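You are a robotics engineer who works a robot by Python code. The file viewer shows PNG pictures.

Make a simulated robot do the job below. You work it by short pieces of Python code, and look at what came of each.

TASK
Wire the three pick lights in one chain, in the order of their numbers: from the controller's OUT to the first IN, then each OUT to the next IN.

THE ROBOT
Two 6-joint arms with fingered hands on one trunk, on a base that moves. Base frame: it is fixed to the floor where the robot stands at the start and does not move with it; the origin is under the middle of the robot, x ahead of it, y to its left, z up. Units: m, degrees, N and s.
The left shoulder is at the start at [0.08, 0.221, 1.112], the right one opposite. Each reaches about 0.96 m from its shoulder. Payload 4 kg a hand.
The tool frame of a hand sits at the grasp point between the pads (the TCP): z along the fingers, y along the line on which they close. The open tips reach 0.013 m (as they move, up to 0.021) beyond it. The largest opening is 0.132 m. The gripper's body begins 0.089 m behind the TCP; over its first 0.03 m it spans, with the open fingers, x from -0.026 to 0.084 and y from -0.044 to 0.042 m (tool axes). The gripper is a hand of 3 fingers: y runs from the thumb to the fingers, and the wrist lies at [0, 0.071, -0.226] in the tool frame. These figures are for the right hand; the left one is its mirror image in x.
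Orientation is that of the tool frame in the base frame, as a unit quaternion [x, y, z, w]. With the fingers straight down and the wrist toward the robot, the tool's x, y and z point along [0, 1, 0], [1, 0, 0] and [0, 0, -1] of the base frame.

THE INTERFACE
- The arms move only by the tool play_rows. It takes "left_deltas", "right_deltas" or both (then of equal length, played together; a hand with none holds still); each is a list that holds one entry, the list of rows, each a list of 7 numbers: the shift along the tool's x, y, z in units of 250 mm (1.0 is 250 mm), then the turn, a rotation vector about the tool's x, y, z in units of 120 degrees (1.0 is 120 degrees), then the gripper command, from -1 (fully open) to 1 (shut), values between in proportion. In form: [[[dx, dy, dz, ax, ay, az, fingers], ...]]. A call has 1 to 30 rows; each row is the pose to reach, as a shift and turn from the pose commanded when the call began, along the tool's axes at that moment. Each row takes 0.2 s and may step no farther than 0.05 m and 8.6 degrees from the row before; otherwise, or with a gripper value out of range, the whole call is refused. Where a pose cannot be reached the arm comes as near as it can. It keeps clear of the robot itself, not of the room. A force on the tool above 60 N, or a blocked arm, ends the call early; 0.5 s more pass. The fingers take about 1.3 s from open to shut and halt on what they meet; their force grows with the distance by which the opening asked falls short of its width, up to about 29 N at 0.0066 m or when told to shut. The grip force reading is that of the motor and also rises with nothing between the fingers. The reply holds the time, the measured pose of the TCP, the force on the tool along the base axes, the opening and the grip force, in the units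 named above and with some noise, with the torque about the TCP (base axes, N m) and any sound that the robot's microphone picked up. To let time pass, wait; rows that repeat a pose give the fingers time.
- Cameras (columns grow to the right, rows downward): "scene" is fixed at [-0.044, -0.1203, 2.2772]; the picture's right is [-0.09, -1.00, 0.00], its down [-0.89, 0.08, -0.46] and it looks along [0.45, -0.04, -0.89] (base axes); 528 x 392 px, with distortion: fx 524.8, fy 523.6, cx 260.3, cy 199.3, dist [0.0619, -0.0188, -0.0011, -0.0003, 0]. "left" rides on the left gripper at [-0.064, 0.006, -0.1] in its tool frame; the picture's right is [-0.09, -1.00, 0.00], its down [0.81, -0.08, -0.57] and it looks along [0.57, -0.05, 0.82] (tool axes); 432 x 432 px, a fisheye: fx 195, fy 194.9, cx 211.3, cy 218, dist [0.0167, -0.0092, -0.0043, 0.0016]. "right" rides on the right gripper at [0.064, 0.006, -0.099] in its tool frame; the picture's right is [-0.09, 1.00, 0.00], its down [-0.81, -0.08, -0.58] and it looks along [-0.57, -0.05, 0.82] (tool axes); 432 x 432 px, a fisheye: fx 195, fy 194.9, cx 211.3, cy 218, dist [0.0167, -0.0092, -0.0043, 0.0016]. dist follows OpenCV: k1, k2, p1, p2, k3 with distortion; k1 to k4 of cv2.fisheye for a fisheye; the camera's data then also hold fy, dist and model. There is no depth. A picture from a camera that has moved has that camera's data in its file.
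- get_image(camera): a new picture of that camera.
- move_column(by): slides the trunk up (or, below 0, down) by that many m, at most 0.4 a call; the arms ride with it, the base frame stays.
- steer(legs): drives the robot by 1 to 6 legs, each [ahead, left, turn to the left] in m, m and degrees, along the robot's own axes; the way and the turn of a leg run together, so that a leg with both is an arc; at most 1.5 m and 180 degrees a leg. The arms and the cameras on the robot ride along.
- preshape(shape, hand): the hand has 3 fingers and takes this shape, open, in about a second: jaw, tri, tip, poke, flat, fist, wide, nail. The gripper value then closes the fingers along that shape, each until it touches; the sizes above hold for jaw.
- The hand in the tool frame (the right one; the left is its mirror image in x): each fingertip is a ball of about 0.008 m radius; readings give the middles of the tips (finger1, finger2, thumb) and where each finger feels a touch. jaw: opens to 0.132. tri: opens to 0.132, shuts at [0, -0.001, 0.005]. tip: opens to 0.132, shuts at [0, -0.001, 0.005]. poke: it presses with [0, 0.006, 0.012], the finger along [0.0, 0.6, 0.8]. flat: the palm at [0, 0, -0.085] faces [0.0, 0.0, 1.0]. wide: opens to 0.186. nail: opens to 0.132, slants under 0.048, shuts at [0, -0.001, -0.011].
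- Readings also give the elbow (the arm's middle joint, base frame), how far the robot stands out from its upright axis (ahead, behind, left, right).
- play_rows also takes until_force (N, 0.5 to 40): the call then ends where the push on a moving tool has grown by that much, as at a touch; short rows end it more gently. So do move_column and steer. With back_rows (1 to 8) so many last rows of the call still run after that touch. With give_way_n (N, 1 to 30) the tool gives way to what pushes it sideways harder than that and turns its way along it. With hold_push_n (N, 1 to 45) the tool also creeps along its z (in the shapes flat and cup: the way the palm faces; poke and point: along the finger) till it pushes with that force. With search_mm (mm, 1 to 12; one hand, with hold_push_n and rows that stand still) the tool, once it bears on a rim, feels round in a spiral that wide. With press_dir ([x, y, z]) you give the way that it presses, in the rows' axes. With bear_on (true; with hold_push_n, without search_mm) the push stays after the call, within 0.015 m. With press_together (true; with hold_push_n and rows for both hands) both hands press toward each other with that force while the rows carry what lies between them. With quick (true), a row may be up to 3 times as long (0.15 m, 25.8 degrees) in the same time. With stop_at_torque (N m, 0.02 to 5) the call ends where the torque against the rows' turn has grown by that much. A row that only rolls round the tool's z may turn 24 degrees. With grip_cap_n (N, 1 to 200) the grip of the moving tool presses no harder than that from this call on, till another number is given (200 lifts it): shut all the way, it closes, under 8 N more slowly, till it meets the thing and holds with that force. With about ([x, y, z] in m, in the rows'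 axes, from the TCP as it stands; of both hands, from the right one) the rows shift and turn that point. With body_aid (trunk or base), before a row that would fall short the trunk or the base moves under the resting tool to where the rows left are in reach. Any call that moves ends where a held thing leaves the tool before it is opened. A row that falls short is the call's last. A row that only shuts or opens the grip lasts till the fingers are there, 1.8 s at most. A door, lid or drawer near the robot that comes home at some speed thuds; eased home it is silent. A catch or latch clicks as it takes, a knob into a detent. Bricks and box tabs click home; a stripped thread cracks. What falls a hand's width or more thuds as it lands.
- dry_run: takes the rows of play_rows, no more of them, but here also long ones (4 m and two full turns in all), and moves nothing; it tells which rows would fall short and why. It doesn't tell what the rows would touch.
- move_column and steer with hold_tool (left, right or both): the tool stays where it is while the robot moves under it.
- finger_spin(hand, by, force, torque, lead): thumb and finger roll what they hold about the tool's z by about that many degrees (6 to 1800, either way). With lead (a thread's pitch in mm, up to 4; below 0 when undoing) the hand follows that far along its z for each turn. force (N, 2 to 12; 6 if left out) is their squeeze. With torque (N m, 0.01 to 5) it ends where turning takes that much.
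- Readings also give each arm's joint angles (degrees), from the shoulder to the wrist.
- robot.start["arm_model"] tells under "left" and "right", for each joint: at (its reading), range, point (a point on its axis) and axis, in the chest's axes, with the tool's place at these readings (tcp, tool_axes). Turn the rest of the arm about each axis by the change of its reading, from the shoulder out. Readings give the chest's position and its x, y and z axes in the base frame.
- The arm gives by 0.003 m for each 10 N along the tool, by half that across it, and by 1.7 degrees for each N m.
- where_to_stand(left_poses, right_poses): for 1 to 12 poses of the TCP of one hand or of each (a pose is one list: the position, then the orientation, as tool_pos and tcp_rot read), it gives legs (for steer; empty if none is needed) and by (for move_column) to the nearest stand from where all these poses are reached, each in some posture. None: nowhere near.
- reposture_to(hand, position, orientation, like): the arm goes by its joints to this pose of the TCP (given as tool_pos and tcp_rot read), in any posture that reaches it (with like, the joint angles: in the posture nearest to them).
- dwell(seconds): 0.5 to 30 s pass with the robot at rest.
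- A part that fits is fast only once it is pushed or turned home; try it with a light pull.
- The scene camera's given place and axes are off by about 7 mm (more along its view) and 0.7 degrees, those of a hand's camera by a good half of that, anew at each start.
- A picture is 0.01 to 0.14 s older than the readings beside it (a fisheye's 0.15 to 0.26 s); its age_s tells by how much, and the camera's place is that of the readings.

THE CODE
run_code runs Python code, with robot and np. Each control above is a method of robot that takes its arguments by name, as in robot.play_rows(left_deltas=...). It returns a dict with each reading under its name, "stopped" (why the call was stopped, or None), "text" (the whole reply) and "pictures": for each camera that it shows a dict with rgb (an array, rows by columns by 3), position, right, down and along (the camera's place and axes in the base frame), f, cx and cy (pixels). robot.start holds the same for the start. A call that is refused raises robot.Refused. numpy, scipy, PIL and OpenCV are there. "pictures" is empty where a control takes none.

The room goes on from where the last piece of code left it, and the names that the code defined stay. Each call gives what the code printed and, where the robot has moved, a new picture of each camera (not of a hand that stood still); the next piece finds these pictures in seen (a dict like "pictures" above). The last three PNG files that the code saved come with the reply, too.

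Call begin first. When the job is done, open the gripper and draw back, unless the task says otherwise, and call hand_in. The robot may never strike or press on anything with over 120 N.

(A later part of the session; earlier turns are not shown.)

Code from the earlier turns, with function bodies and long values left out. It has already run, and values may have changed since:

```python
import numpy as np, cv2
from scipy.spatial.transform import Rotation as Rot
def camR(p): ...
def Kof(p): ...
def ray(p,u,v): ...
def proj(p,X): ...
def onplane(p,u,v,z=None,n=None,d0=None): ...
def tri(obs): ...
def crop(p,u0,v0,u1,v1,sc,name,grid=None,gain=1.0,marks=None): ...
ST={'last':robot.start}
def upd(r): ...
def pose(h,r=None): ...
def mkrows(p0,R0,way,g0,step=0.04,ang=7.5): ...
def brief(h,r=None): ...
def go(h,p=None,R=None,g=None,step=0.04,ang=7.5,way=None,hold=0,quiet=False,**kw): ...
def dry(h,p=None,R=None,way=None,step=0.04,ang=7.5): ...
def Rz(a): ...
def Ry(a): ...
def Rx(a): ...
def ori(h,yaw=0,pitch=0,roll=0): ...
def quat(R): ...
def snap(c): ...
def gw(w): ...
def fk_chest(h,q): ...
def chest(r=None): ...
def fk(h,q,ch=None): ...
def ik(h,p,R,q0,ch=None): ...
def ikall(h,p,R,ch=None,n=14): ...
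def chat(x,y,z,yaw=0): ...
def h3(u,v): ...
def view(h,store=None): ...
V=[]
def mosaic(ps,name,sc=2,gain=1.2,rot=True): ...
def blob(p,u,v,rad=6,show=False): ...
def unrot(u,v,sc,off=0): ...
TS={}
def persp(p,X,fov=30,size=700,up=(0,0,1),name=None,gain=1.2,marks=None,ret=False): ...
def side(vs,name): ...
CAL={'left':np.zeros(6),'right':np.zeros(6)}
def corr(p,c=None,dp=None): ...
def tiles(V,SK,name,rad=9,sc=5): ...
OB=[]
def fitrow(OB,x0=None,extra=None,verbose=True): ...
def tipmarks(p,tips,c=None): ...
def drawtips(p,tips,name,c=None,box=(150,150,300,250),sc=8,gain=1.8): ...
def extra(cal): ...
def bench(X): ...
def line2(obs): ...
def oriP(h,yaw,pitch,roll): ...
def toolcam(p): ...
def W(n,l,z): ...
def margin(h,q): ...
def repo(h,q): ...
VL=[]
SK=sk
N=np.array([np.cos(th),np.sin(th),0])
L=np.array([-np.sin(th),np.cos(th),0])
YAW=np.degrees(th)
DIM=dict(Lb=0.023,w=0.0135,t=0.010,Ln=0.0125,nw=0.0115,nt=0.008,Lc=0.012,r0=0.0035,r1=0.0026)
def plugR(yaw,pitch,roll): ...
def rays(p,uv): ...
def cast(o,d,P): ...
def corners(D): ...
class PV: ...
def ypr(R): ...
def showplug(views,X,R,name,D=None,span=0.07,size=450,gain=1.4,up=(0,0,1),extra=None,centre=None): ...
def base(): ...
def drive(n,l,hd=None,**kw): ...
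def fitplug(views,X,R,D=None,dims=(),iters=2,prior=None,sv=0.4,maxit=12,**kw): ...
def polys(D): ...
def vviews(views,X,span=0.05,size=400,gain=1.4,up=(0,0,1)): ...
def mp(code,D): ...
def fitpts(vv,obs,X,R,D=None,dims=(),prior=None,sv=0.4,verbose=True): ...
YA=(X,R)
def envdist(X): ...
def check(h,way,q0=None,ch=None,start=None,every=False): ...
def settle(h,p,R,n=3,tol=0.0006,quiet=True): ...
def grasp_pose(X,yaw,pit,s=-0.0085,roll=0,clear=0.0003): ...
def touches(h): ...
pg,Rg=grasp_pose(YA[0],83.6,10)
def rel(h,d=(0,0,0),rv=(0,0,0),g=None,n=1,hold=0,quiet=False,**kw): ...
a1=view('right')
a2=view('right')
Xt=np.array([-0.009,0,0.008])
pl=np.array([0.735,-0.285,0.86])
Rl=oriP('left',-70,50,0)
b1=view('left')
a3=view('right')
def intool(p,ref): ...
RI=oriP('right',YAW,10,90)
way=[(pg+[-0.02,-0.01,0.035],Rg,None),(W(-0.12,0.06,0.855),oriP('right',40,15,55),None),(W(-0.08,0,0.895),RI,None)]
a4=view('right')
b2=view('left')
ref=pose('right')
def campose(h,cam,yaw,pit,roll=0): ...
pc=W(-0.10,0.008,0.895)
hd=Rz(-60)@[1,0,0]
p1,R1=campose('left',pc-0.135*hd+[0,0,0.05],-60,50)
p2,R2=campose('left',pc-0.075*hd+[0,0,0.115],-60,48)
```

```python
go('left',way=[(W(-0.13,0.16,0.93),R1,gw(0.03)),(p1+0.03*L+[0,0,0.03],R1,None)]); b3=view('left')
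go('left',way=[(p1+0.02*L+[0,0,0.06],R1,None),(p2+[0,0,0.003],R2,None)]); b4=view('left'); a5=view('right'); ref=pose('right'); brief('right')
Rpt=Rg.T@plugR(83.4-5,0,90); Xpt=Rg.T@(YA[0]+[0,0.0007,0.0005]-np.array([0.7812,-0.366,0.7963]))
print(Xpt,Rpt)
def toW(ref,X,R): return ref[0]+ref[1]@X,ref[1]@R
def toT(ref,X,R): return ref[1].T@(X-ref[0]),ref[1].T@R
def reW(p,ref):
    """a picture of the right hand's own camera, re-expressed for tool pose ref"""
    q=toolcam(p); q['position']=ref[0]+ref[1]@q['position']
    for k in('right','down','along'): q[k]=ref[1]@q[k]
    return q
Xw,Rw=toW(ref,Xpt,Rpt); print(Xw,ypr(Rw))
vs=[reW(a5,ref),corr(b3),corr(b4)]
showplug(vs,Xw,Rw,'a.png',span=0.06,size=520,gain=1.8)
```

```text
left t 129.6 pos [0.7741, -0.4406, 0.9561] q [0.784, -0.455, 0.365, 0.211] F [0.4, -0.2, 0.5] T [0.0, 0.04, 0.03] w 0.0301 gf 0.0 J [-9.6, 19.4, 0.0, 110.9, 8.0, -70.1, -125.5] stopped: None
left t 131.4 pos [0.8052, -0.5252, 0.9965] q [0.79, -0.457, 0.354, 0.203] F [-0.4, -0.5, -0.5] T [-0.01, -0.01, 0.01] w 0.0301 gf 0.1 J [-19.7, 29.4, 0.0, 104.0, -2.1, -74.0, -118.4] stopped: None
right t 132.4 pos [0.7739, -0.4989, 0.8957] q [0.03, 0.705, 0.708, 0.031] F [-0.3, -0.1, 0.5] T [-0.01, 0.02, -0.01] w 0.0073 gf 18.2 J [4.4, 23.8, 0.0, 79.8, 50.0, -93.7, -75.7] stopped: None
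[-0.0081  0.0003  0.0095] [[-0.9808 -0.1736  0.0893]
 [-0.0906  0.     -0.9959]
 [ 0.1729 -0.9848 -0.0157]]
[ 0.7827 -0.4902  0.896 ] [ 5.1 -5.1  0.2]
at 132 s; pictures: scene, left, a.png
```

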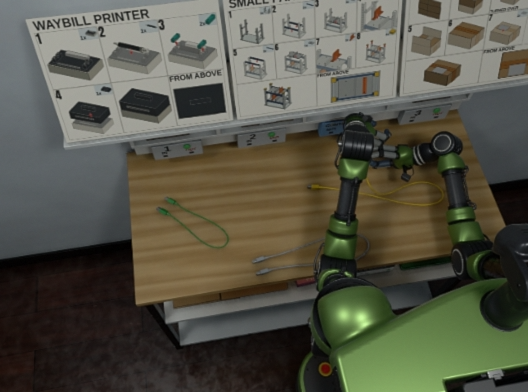

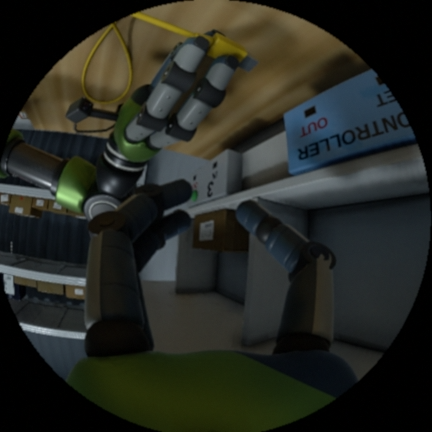

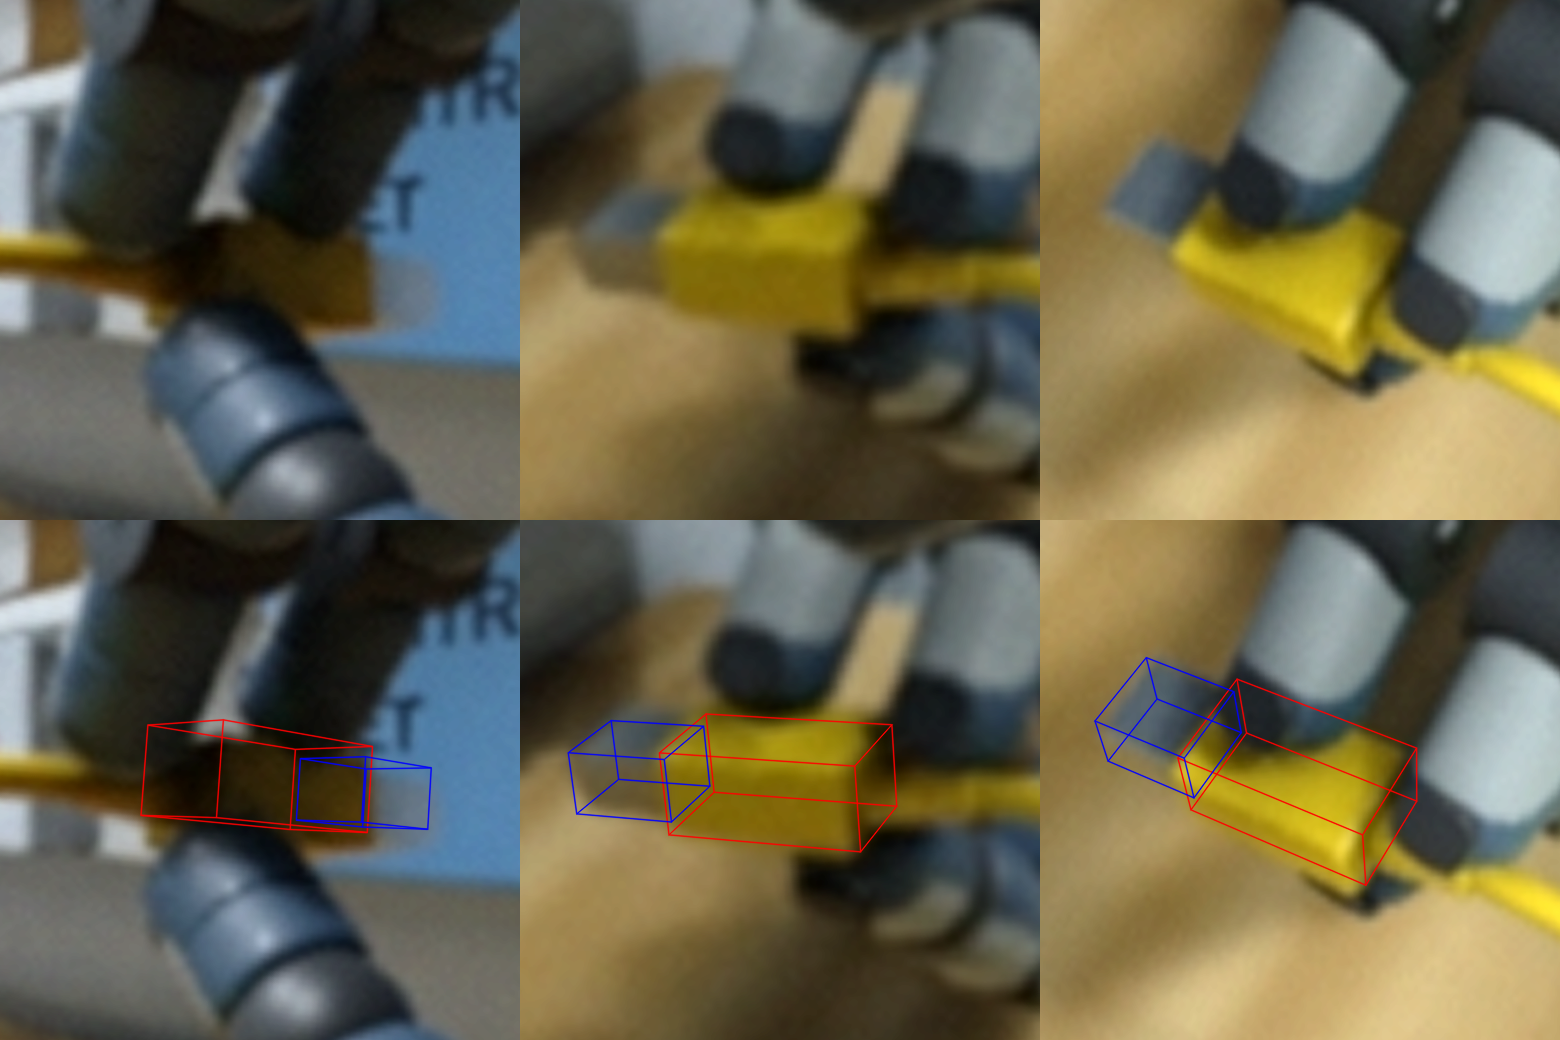

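```python
vv=vviews(vs,Xw,0.06,520)
obs=[{'bf-+':(371,238),'bf--':(375,327),'br-+':(222,222),'br+-':(150,325)},
{'bf++':(142,235),'br++':(338,255),'br+-':(335,337),'bf+-':(145,318),'br-+':(352,200),'bf-+':(180,190),'nf++':(72,228)},
{'bf++':(134,252),'br++':(310,335),'br-+':(362,230),'br+-':(318,377),'nt++':(67,207),'nt-+':(120,135),'nr++':(130,240)}]
X,R,D=fitpts(vv,obs,Xw,plugR(5,-5,0),dims=('Lb','w','t','Ln','nw','nt'),sv=0.7)
showplug(vs,X,R,'a.png',D,span=0.06,size=520,gain=2.4)
```

```text
X [ 0.7834 -0.4902  0.8945] ypr [  4.2  -4.2 173.7] {'Lb': 23.1, 'w': 13.1, 't': 10.4, 'Ln': 10.2, 'nw': 12.3, 'nt': 12.3} rms mm 0.53 sd mm [0.5 0.6 0.8] sd deg [1.1 0.6 0.7] dv [-0.   1.   0.1 -1.2 -0.2 -0. ]
at 132 s; pictures: a.png
```

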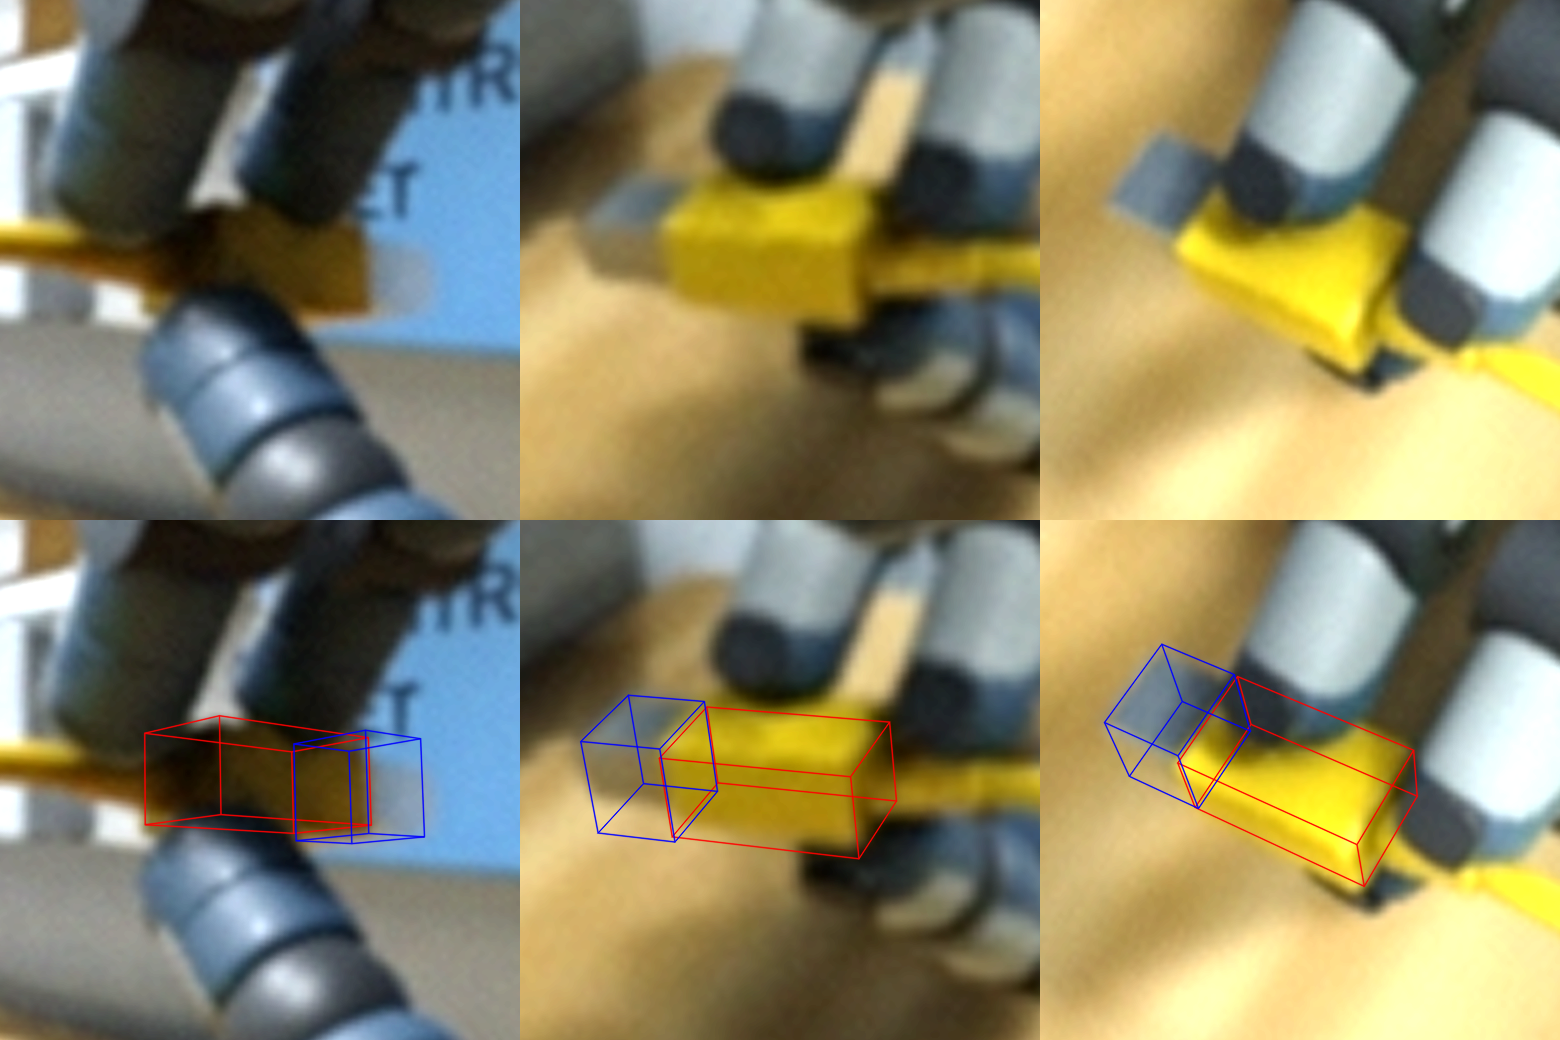

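```python
obs[2]={'bf++':(134,252),'br++':(310,335),'br-+':(362,230),'br+-':(318,377),'nf++':(70,209),'nf-+':(123,136),'nr++':(130,240)}
def fitheld(vv,obs,X,R,**kw):
    X,R,D=fitpts(vv,obs,X,R,sv=0.8,**kw)
    # make it agree with the holding hand's own camera (view 0)
    mm=np.linalg.norm(X-vv[0]['position'])/vv[0]['f']
    d=np.mean([np.array(uv)-proj(vv[0],X+R@mp(c,D))[0] for c,uv in obs[0].items()],0)*mm
    X=X+d[0]*vv[0]['right']+d[1]*vv[0]['down']; print('own-camera shift mm',d*1000)
    return X,R
X,R=fitheld(vv,obs,Xw,plugR(5,-5,0)); HP=toT(ref,X,R); print(HP)
def tcp_for(HP,sock,gap,dl=0,dz=0,Rd=None):
    """TCP pose that puts the nose tip gap before the socket"""
    Rd=plugR(YAW,0,0) if Rd is None else Rd
    tip=sock-gap*N+dl*L+[0,0,dz]; Xc=tip-Rd[:,0]*(DIM['Lb']/2+DIM['Ln'])
    R=Rd@HP[1].T; return Xc-R@HP[0],R
def sockpoly(sock,w=0.012,t=0.0085): return np.array([sock+a*w/2*L+[0,0,b*t/2] for a,b in((1,1),(1,-1),(-1,-1),(-1,1))])
p_,R_=tcp_for(HP,SK['cout'],0.015); print(bench(p_),R_)
pin,_=tcp_for(HP,SK['cout'],-0.0125)
print('tips when home',[bench(pin+R_@t) for t in ST['last']['right_fingertips']])
check('right',[(p_,R_,None),(pin,R_,None)])
```

```text
X [ 0.7836 -0.4904  0.8942] ypr [  3.3  -3.7 174.5] {} rms mm 0.62 sd mm [0.5 0.7 0.7] sd deg [1.1 0.6 0.7] dv [-0.3  0.7  0.4 -1.5 -0.1  0.1]
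own-camera shift mm [-0.3543  0.6934]
(array([-0.0087, -0.0023,  0.0094]), array([[-0.9876,  0.1481, -0.0512],
       [-0.0663, -0.0994,  0.9928],
       [ 0.142 ,  0.984 ,  0.108 ]]))
[-0.0493 -0.0082  0.8956] [[-0.9967 -0.0575  0.0568]
 [ 0.0626 -0.1047  0.9925]
 [-0.0512  0.9928  0.108 ]]
tips when home [array([-0.034 , -0.003 ,  0.9058]), array([-0.0088, -0.0057,  0.909 ]), array([-0.0212, -0.0037,  0.8859])]
rows 3 end q [  5.  43.  44.  56. -83. -93.] margin 24.973 @0; ikerr -0.000 @2; jump -12.517 @1; wrist 0.058 face@2; elbow 0.166 table@0; fore 0.156 table@0; tcp 0.022 face@2; cam 0.077 table@1;
at 132 s; pictures: none, as the robot has not moved
```

```python
def look(sock,name='a.png',HPx=None,left=True,span=0.05,gain=1.9):
    a=view('right'); ref=pose('right'); vs=[corr(a)]
    if left: 
        b=snap('left'); b['hand']='left'; b['tcp']=pose('left'); vs.append(corr(b))
    X,R=toW(ref,*(HPx or HP)); tip=X+R[:,0]*(DIM['Lb']/2+DIM['Ln'])
    print('tip - socket (n,l,z) mm',np.round([(tip-sock)@N*1e3,(tip-sock)@L*1e3,(tip-sock)[2]*1e3],1),'ypr',ypr(R),'F',ST['last']['right_wrist_force'])
    showplug(vs,X,R,name,span=span,size=600,gain=gain,extra=[sockpoly(sock)],centre=sock-0.010*N); return vs
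rel('left',[0,0,0.008],quiet=True)
p_,R_=tcp_for(HP,SK['cout'],0.012); go('right',p_,R_,step=0.015,ang=3); settle('right',p_,R_)
vs=look(SK['cout'])
```

```text
right t 135.3 pos [0.8368, -0.5017, 0.8942] q [0.004, 0.67, 0.741, 0.041] F [-0.5, 0.3, -0.1] T [-0.02, 0.01, 0.0] w 0.0073 gf 17.8 J [5.4, 35.7, 0.0, 56.6, 55.5, -86.2, -88.3] stopped: None
right t 137.2 pos [0.8348, -0.5015, 0.8967] q [0.002, 0.668, 0.743, 0.043] F [-0.4, -0.1, -0.1] T [0.02, 0.0, -0.01] w 0.0073 gf 18.2 J [5.5, 35.4, 0.0, 57.1, 56.0, -86.2, -88.4] stopped: None
   err mm [-1.6  0.8  1.1]
tip - socket (n,l,z) mm [-13.6   1.1   1.2] ypr [  4.9   0.3 179.9] F [0.3, 0.0, 0.1]
at 138 s; pictures: scene, right, left, a.png
```

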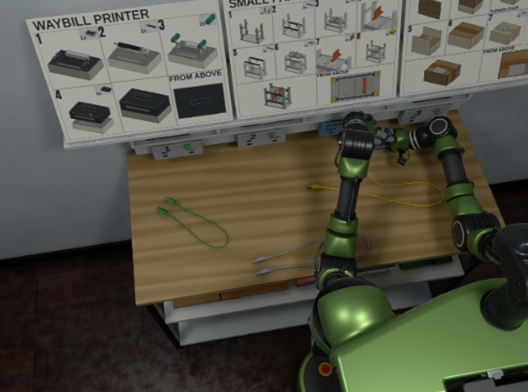

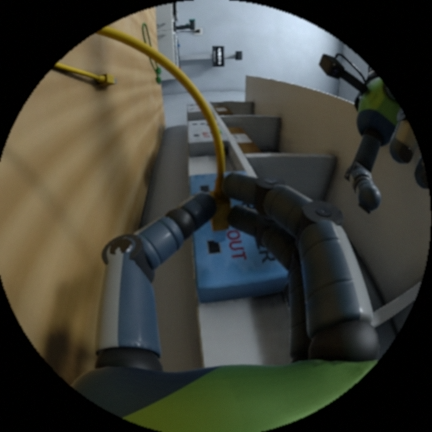

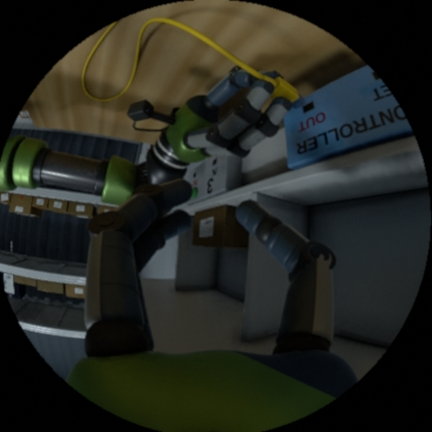

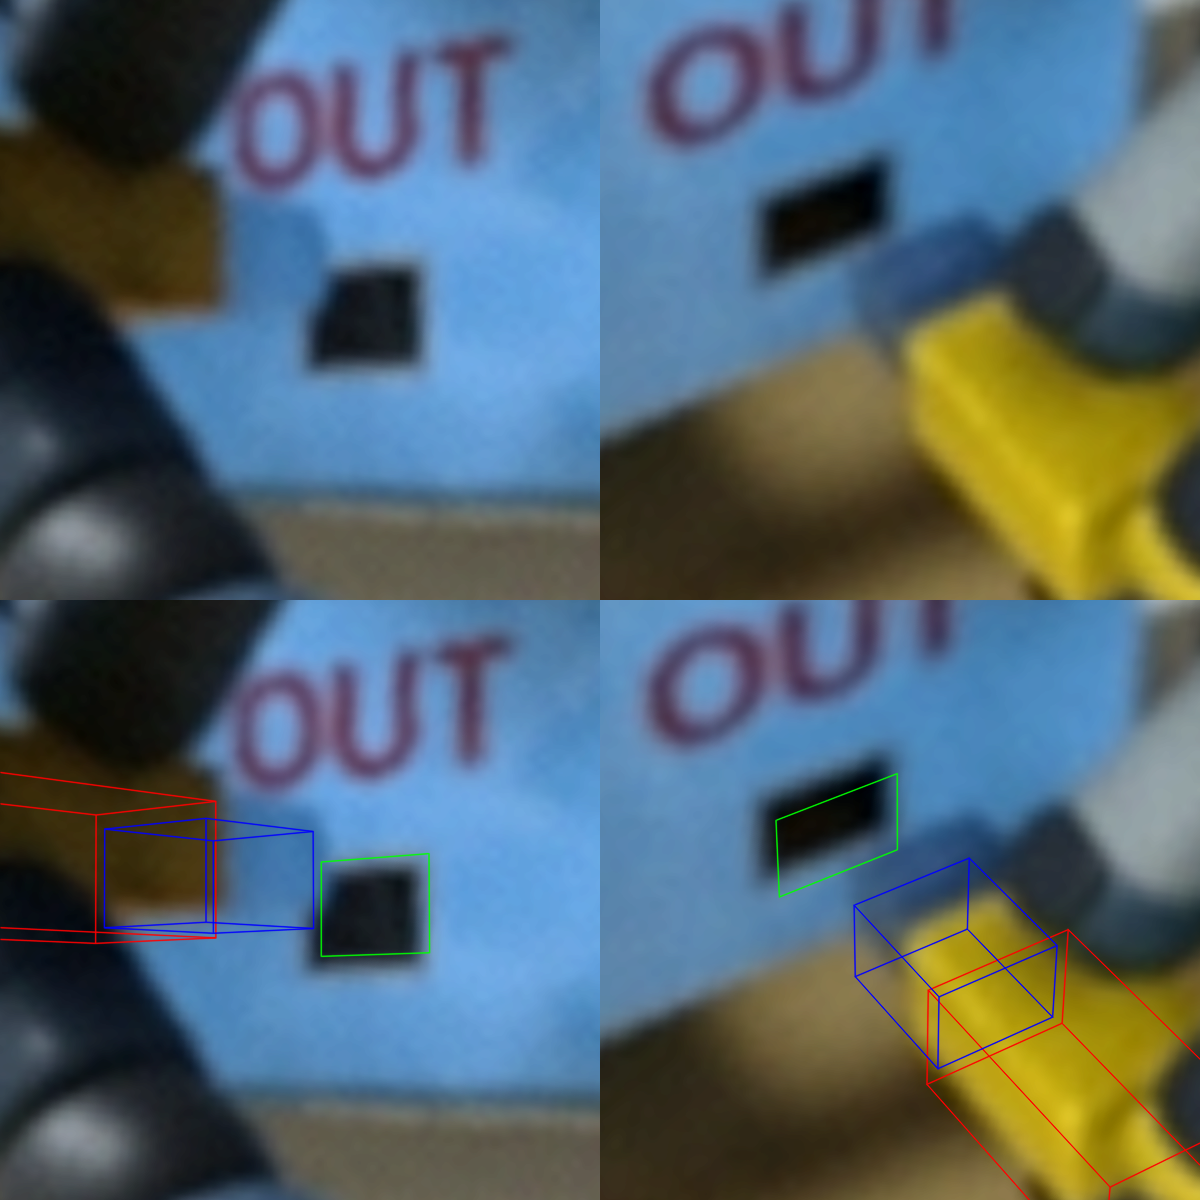

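```python
a6=view('right'); touches('right')
vt=vviews([toolcam(a4),toolcam(a5),toolcam(a6)],Xt,0.06,520,2.4,up=(0,1,0))
crop(np.hstack([v['rgb'] for v in vt]),0,0,1560,520,1,'a.png',40)
for p in (a4,a5,a6):
    T=toolcam(p); print(T['position'],T['along'],T['right'])
```

```text
{'right_gripper_width': 0.0073, 'right_finger_force': 17.8, 'right_fingertips': [[0.0123, 0.0104, 0.0045], [-0.0131, 0.0122, 0.0058], [0.0006, -0.0102, 0.0035]], 'right_touch': [[0.0127, 0.0049, 0.0051], [-0.0102, 0.0069, 0.0051], [0.0001, -0.0037, 0.0039]]} {}
[ 0.0595  0.0006 -0.0979] [-0.5711 -0.0586  0.8189] [-0.0985  0.9951  0.0024]
[ 0.0611 -0.0008 -0.0977] [-0.5723 -0.0545  0.8182] [-0.0966  0.9953 -0.0013]
[ 0.06    0.0018 -0.0976] [-0.5726 -0.0561  0.8179] [-0.0984  0.9952 -0.0006]
at 138 s; pictures: scene, a.png
```

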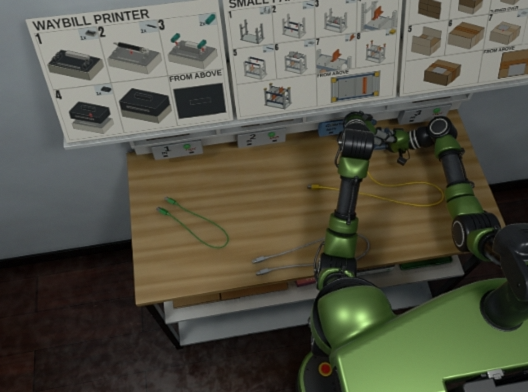

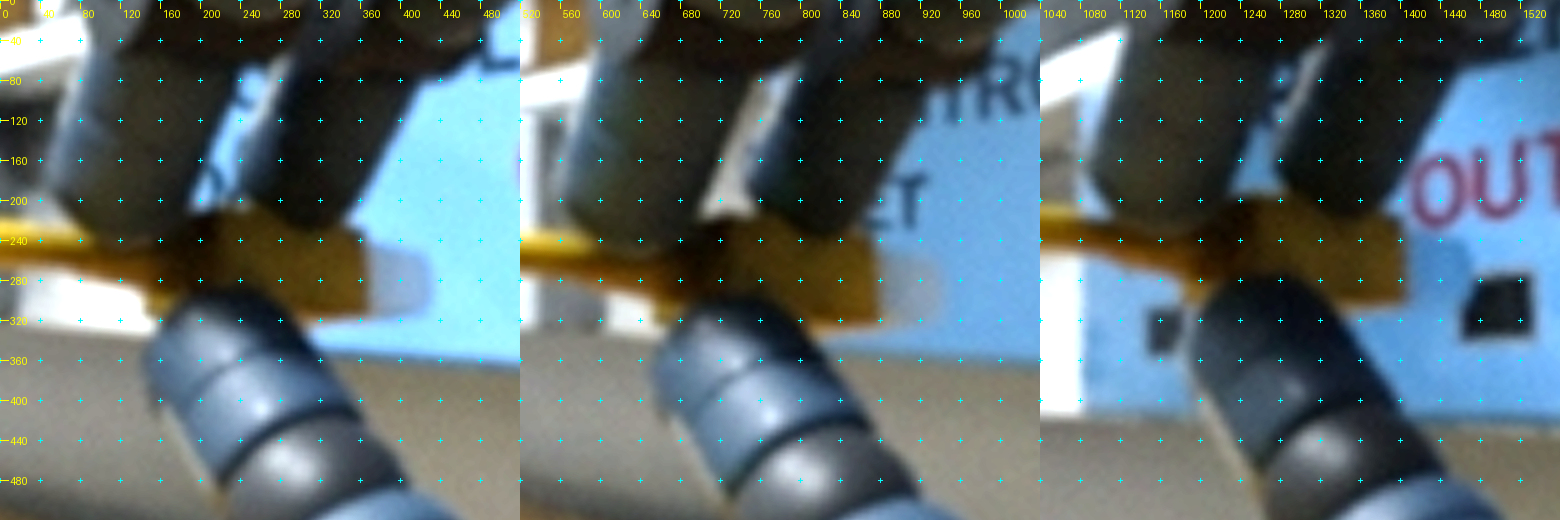

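```python
MOUNT={}
for h,vs_ in(('right',V+[a1,a2,a3,a4,a5,a6]+list(TS.values())),('left',VL+[b1,b2,b3,b4])):
    ts=np.array([p['tcp'][1].T@(p['position']-p['tcp'][0]) for p in vs_]); Rs=Rot.from_matrix([p['tcp'][1].T@camR(p) for p in vs_])
    MOUNT[h]=(ts.mean(0),Rs.mean().as_matrix()); print(h,ts.mean(0),ts.std(0),np.degrees((Rs*Rs.mean().inv()).as_rotvec().std(0)))
lib10=r'''
def tcp_of(p):
    t,M=MOUNT[p['hand']]; R=Rot.from_matrix(camR(p)@M.T).as_matrix(); return np.array(p['position'])-R@t,R
def pic(h):
    p=snap(h); p['hand']=h; p['tcp']=tcp_of(p); return p
def cpose(h): return pic(h)['tcp']
def view(h,store=None,wait=0.5):
    upd(robot.dwell(seconds=wait)); p=pic(h)
    if store is not None: store.append(p)
    return p
def nudge(h,p,R,n=3,tol=0.0004,atol=0.3,step=0.01):
    """steer to the pose by what the hand camera's data say"""
    for i in range(n+1):
        p1,R1=cpose(h); d=p-p1; rv=np.degrees(Rot.from_matrix(R@R1.T).as_rotvec())
        if (np.linalg.norm(d)<tol and np.linalg.norm(rv)<atol) or i==n: break
        k=max(1,int(np.ceil(np.linalg.norm(d)/step)),int(np.ceil(np.linalg.norm(rv)/3)))
        r=rel(h,d,rv,n=k,hold=2,quiet=True)
        if r['stopped']: print(r['stopped']); break
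    print(' nudged',i,'err mm',np.round(-d*1000,1),'deg',np.round(-rv,1))
'''
open('/workdir/lib10.py','w').write(lib10); exec(lib10)
for i in range(5):
    p=pic('right'); print(p['tcp'][0], upd(robot.dwell(seconds=0.5))['right_tool_pos'])
```

```text
right [ 0.0639  0.0058 -0.0993] [0.0006 0.0007 0.0005] [0.0661 0.0581 0.0602]
left [-0.0641  0.0067 -0.0991] [0.0008 0.0012 0.0009] [0.0942 0.0848 0.0519]
[ 0.8354 -0.5013  0.8976] [0.8348, -0.5014, 0.8967]
[ 0.8354 -0.5013  0.8976] [0.8348, -0.5014, 0.8967]
[ 0.8354 -0.5013  0.8976] [0.8348, -0.5014, 0.8967]
[ 0.8354 -0.5013  0.8976] [0.8348, -0.5014, 0.8967]
[ 0.8354 -0.5013  0.8976] [0.8348, -0.5014, 0.8967]
at 141 s; pictures: scene
```

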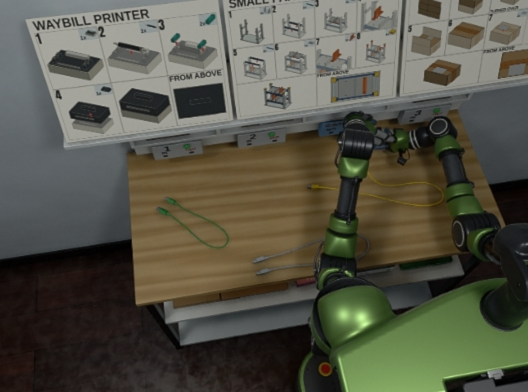

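```python
for p in V+VL+[a1,a2,a3,a4,a5,a6,b1,b2,b3,b4]+list(TS.values()): p['tcp']=tcp_of(p)
b5=pic('left')
new=V[8:]+[a4,a5,a6]+VL[5:]+[b1,b3,b4,b5]
tiles(new,SK,'a.png',12,4); print(len(V[8:]),len(VL[5:]))
```

```text
5 4
at 141 s; pictures: a.png
```

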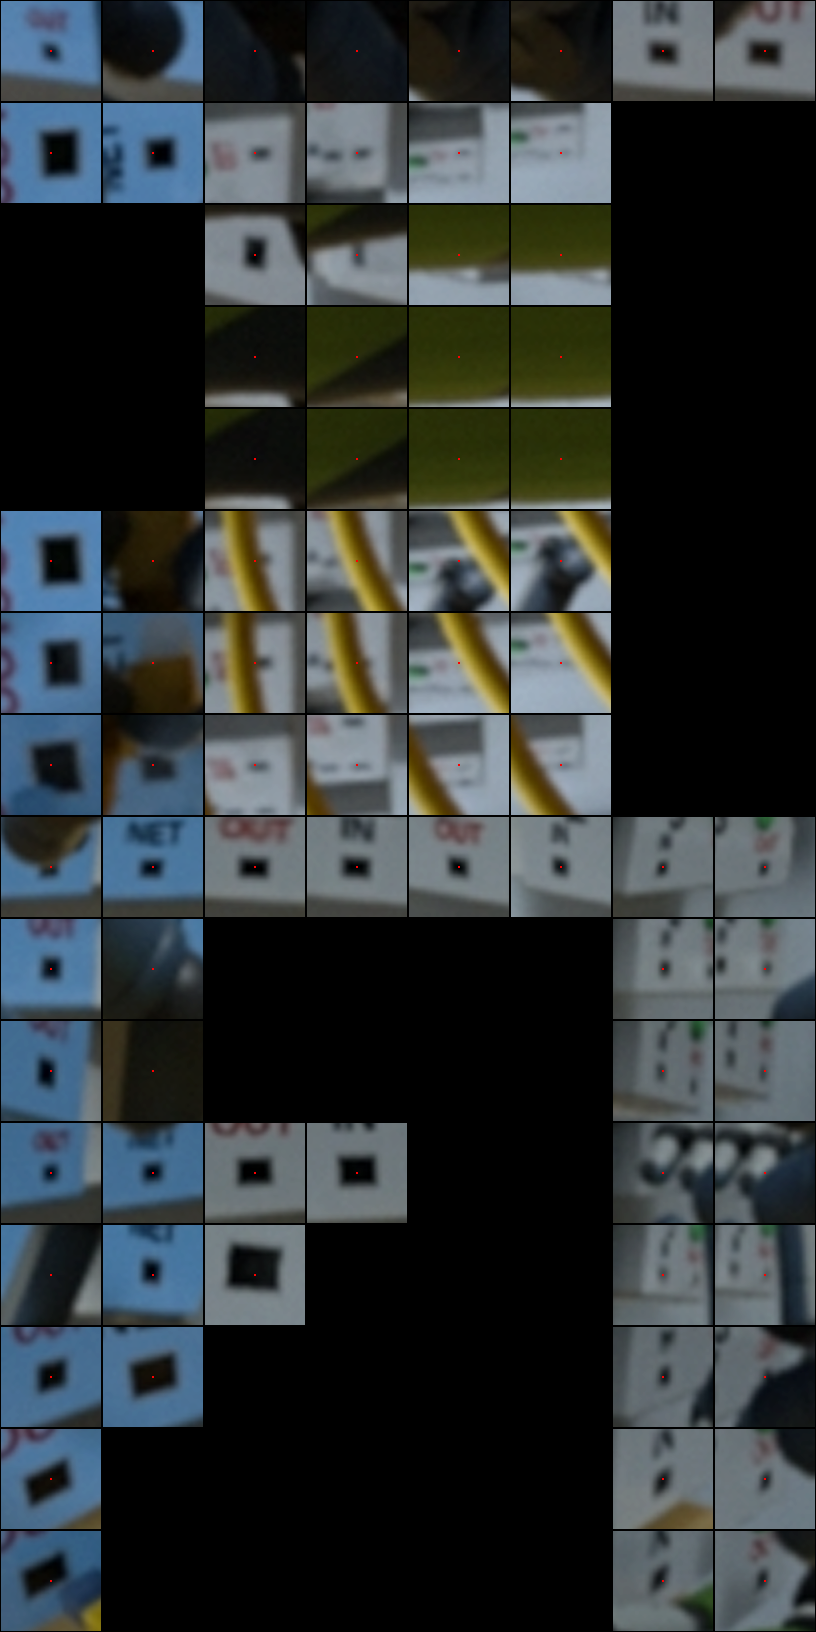

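```python
g2={0:['cout','3in','3out'],1:['cout','net','2out'],2:['2out'],5:['cout'],6:['cout'],8:['net','2out','2in','1out','1in'],9:['cout'],10:['cout'],11:['cout','net','2out','2in'],12:['net','2out'],13:['cout','net'],14:['cout','3in'],15:['cout']}
def addobs(p,ks):
    for k in ks:
        u,v=proj(corr(p),SK[k])[0]; d=np.linalg.norm(SK[k]-p['position']); rad=int(np.clip(1.5/d+1,4,10))
        OB.append((p,k,*blob(p,u,v,rad)))
for i,ks in g2.items(): addobs(new[i],ks)
sk,cal,s=fitrow(OB,extra=extra); CAL.update(cal); SK=sk; print(np.round(extra(cal),1)); print(np.round(s.x[17:].reshape(-1,6)*1000,1))
th=s.x[3]; N=np.array([np.cos(th),np.sin(th),0]); L=np.array([-np.sin(th),np.cos(th),0]); YAW=np.degrees(th); c0=SK['cout']
```

```text
c0 [ 0.8821 -0.4889  0.8939] yaw 5.040233575722254 scale 1.000294107400357
{'right': array([-0.0039,  0.0016,  0.0041,  0.0009, -0.0017,  0.0037]), 'left': array([ 0.0001, -0.0012, -0.0056,  0.0017,  0.003 ,  0.0015])}
rms px 0.0760671099455321 max 0.2129780768490832
sd [0.0005 0.0004 0.0003 0.0012 0.0008 0.0004 0.0006 0.0005 0.0022 0.0015 0.001  0.0004 0.0005 0.0004 0.0018 0.0015 0.0012]
[-1.5 -1.3 -0.8  0.3 -0.9  1.2  0.4 -0.4  0.8  0.8 -0.1  2. ]
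[[-0.2  0.1  0.1  0.7  0.1  0.1]
 [-0.1  0.2 -0.2  0.5  1.4  0.8]
 [ 0.  -0.1 -0.3  0.2  1.5 -1.2]
 [-0.1 -0.1  0.2 -0.8 -0.8 -0.8]
 [-0.1 -0.1  0.1 -1.1 -0.6 -0.8]
 [ 0.3  0.1 -0.3  0.8  0.9  0.8]
 [ 0.   0.2  0.1  0.  -0.2  0.4]
 [-0.  -0.   0.1 -0.3 -0.7 -0.5]
 [-0.1 -0.4 -0.2  0.8  1.9 -1.5]
 [ 0.1  0.   0.2  0.4 -0.6  0. ]
 [-0.  -0.3 -0.   0.4  0.1 -0.6]
 [-0.   0.5 -0.2  0.3  0.6  1.9]
 [ 0.1  0.   0.2  0.4 -1.3 -0.3]
 [ 0.1 -0.   0.1  0.9 -0.3 -0.6]
 [ 0.1 -0.1 -0.2 -0.7  0.2 -0.6]
 [ 0.  -0.   0.1  0.2 -0.3 -0. ]
 [ 0.1 -0.2  0.4  0.6 -1.1 -0.6]
 [ 0.   0.   0.1 -0.4 -0.9 -0.1]
 [ 0.1  0.1 -0.   0.1  0.1  0.8]
 [-0.4 -0.1  0.3 -1.  -0.9 -2.1]
 [-0.1  0.2 -0.1 -0.2  0.4  0.5]
 [-0.1 -0.2 -0.8  0.4  1.3 -1. ]
 [ 0.2  0.4 -0.1  0.6  0.1  1.5]
 [ 0.4 -0.2  0.4 -0.8 -1.7  0.4]
 [-0.4  0.1 -0.6  0.6  2.4 -0.1]]
at 141 s; pictures: none, as the robot has not moved
```

```python
old={'right':np.array([-0.0045,0.0023,0.0033,0.001,-0.0033,0.0042]),'left':np.array([0,0.0001,-0.0053,0.0026,0.0014,0.0022])}
raws=[a5,b3,b4]; ref=a5['tcp']; vs=[corr(p) for p in raws]; vv2=vviews(vs,Xw,0.06,520); obs2=[]
for p,v,v2,o,q in zip(raws,vv,vv2,obs,vs):
    oo={}
    for c,uv in o.items():
        o_,d_=ray(v,*uv); ruv=proj(corr(p,old[p['hand']]),o_+d_*.13)[0]; o_,d_=ray(q,*ruv); oo[c]=proj(v2,o_+d_*.13)[0]
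    obs2.append(oo)
X,R=fitheld(vv2,obs2,Xw,plugR(5,-5,0)); HP=toT(ref,X,R); print(HP)
def look(sock,name='a.png',HPx=None,left=True,span=0.05,gain=1.9):
    a=view('right'); ref=a['tcp']; vs=[corr(a)]
    if left: vs.append(corr(pic('left')))
    X,R=toW(ref,*(HPx or HP)); tip=X+R[:,0]*(DIM['Lb']/2+DIM['Ln'])
    print('tip - socket (n,l,z) mm',np.round([(tip-sock)@N*1e3,(tip-sock)@L*1e3,(tip-sock)[2]*1e3],1),'ypr',ypr(R),'F',ST['last']['right_wrist_force'])
    showplug(vs,X,R,name,span=span,size=600,gain=gain,extra=[sockpoly(sock)],centre=sock-0.010*N); return vs
p_,R_=tcp_for(HP,SK['cout'],0.004); nudge('right',p_,R_)
vs=look(SK['cout'])
```

```text
X [ 0.7833 -0.4895  0.8943] ypr [  3.1  -3.9 174.3] {} rms mm 0.62 sd mm [0.5 0.7 0.6] sd deg [1.1 0.6 0.7] dv [-0.2 -0.1  0.4 -0.6  0.2  0.4]
own-camera shift mm [-0.1852 -0.0932]
(array([-0.0089,  0.0001,  0.0101]), array([[-0.9876,  0.1466, -0.0556],
       [-0.0714, -0.1049,  0.9919],
       [ 0.1395,  0.9836,  0.1141]]))
 nudged 3 err mm [-0.  -2.3  0.1] deg [-0.1  0.2  0.1]
tip - socket (n,l,z) mm [-4.8 -1.6 -0.2] ypr [  5.2  -0.2 179.9] F [-0.2, -0.6, 0.5]
at 144 s; pictures: scene, right, a.png
```

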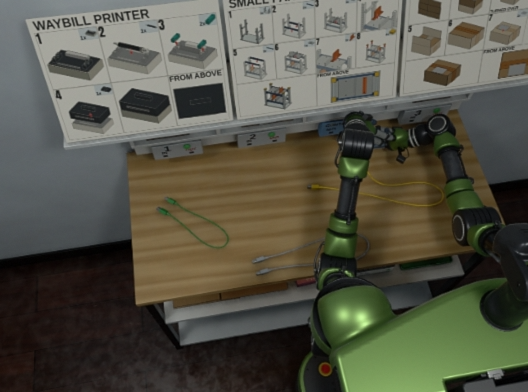

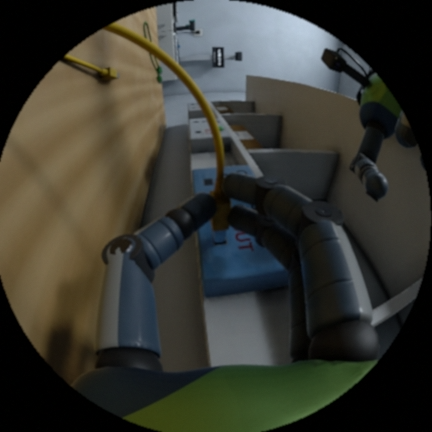

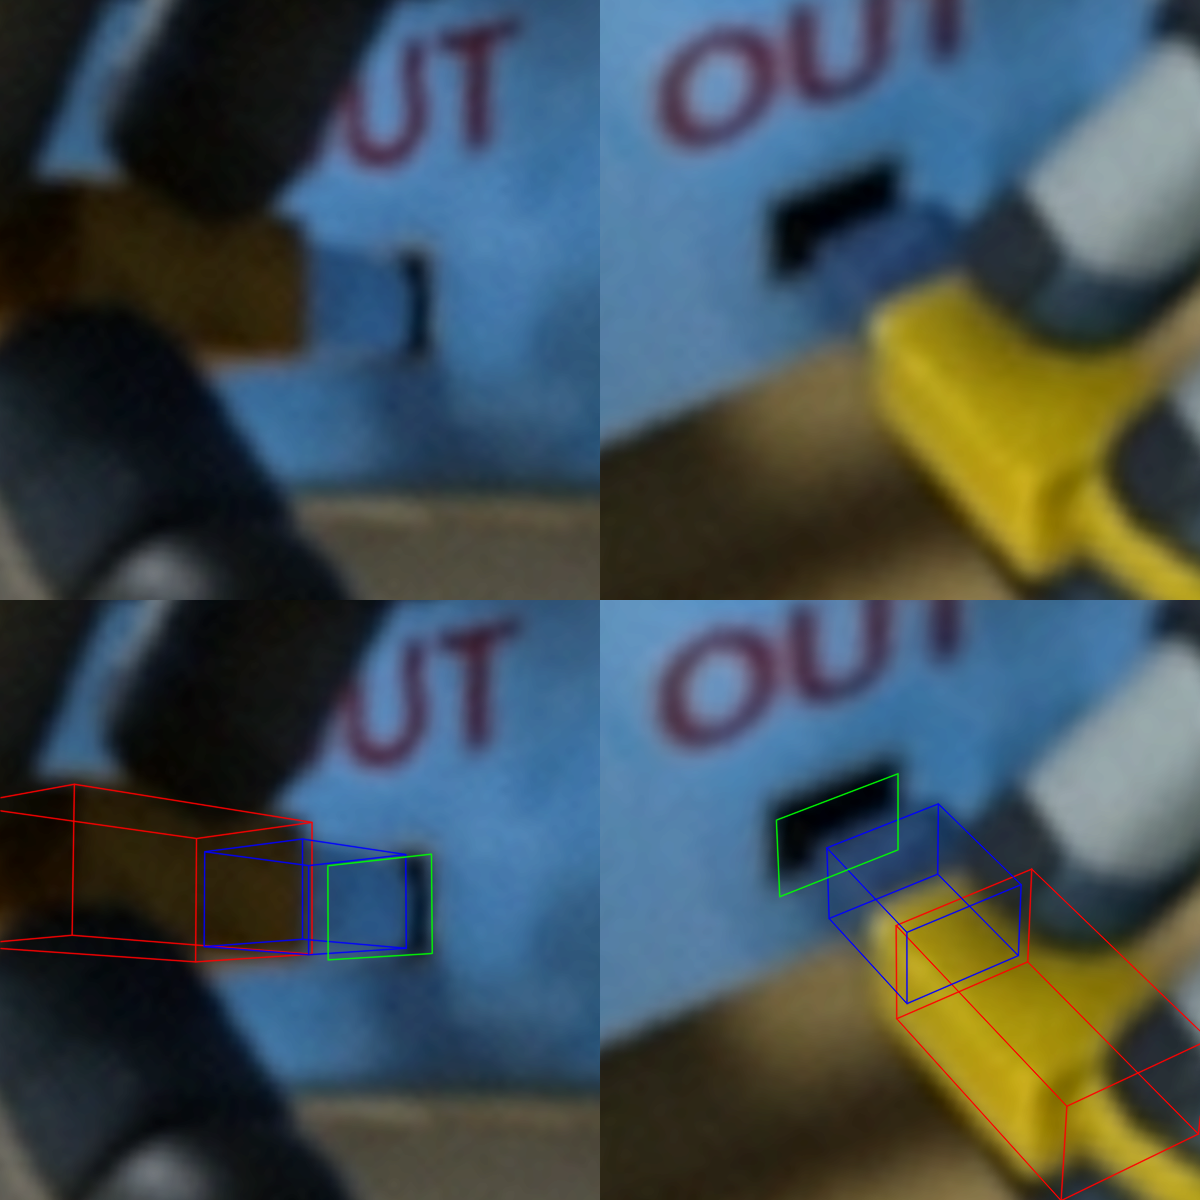

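```python
def tipnow(sock):
    X,R=toW(cpose('right'),*HP); tip=X+R[:,0]*(DIM['Lb']/2+DIM['Ln']); d=tip-sock
    return np.array([d@N,d@L,d[2]])*1e3,ypr(R)
def Fb():
    F=np.array(ST['last']['right_wrist_force']); return np.round([F@N,F@L,F[2]],1)
def snd(r):
    for ln in r['text'].split('\n'):
        if any(w in ln.lower() for w in('sound','click','heard','thud','search','felt','sank','went')): print('   >>',ln)
S_=SK['cout']
rel('right',0.002*N+0.001*L,hold=2,quiet=True); print(tipnow(S_),Fb())
for i in range(4):
    r=rel('right',0.002*N,n=2,hold=2,quiet=True,until_force=4); print(tipnow(S_),Fb(),r['stopped']); snd(r)
    if r['stopped']: break
vs=look(S_)
```

```text
(array([-2.6312,  0.2339, -1.2679]), array([  5.3,  -0.2, 179.9])) [ 0.9  0.8 -0.8]
(array([ 1.0277,  1.2711, -1.2817]), array([  5.2,  -0.2, 179.9])) [ 0.1 -0.2  0.1] None
(array([ 1.7332, -1.4448,  0.512 ]), array([  5.2,  -0.2, 179.9])) [-1.2 -0.1  0.7] None
(array([ 2.7886, -0.1839,  0.048 ]), array([  5.3,  -0.2, 179.9])) [-3.8 -0.1  1.1] None
(array([ 3.1544,  0.1301, -0.2464]), array([  5.4,  -0.1, 179.9])) [-6.9 -0.5 -0.2] None
tip - socket (n,l,z) mm [ 3.2  0.1 -0.2] ypr [  5.4  -0.1 179.9] F [-5.9, -1.0, 0.5]
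at 149 s; pictures: scene, right, a.png
```

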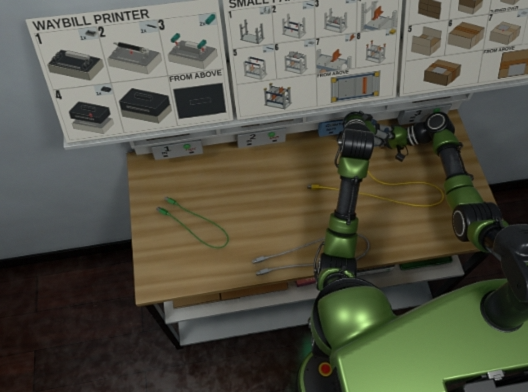

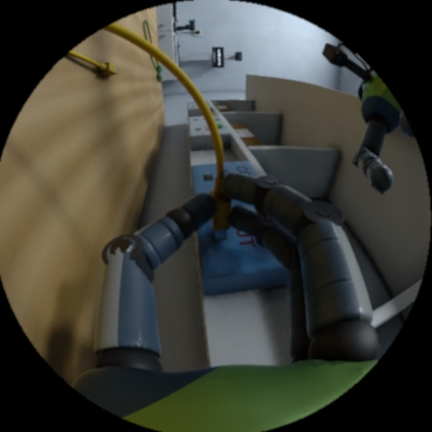

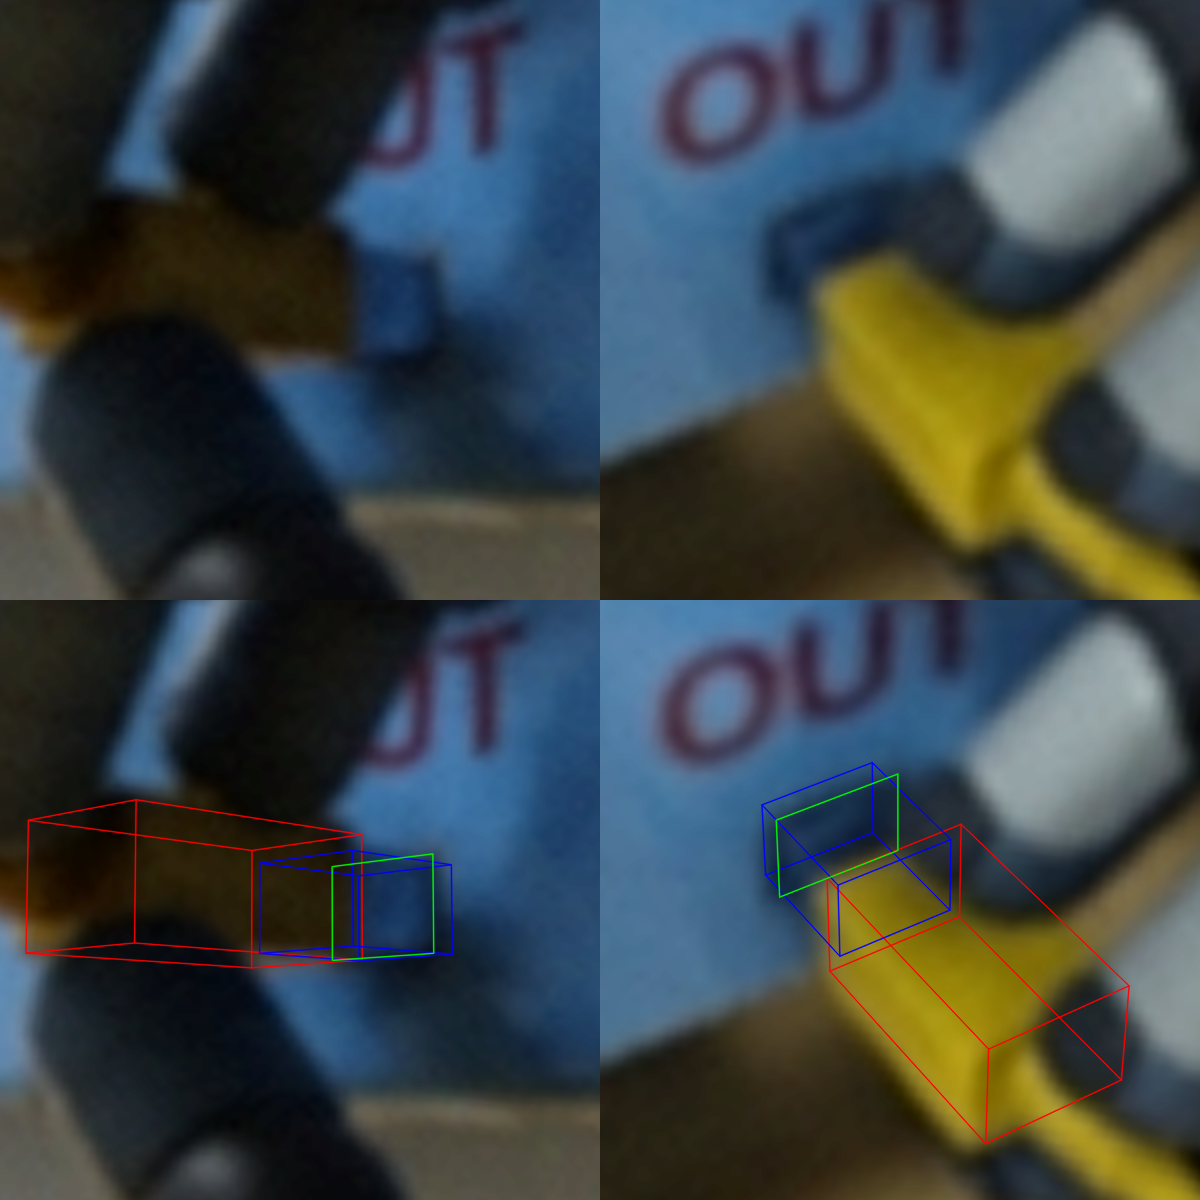

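```python
for i in range(3):
    r=rel('right',0.0015*N,n=2,hold=3,quiet=True,until_force=6); print(tipnow(S_),Fb(),r['right_ft_torque'],r['stopped']); snd(r)
    if r['stopped'] or Fb()[0]<-13: break
vs=look(S_); touches('right')
```

```text
(array([ 5.5185, -0.6265, -0.0849]), array([  5.4,  -0.1, 180. ])) [-4.6 -0.2  1.9] [0.03, -0.05, 0.03] None
(array([ 5.9907,  0.4806, -0.9291]), array([  5.4,  -0.1, 179.8])) [-6.9 -0.1  0.4] [0.01, -0.06, 0.08] None
(array([ 7.6582, -0.24  ,  0.4955]), array([  5.6,  -0. , 180. ])) [-8.8  0.2  1.7] [0.06, -0.07, 0.06] None
tip - socket (n,l,z) mm [ 7.6 -0.3  0.5] ypr [  5.6  -0.  180. ] F [-8.8, -1.1, 0.8]
{'right_gripper_width': 0.007, 'right_finger_force': 18.1, 'right_fingertips': [[0.0117, 0.0107, 0.004], [-0.0131, 0.0122, 0.0058], [0.0006, -0.0102, 0.0035]], 'right_touch': [[0.01, 0.0052, 0.0063], [-0.0116, 0.007, 0.0052], [0.0009, -0.0039, 0.0036]]} {}
at 153 s; pictures: scene, right, a.png
```

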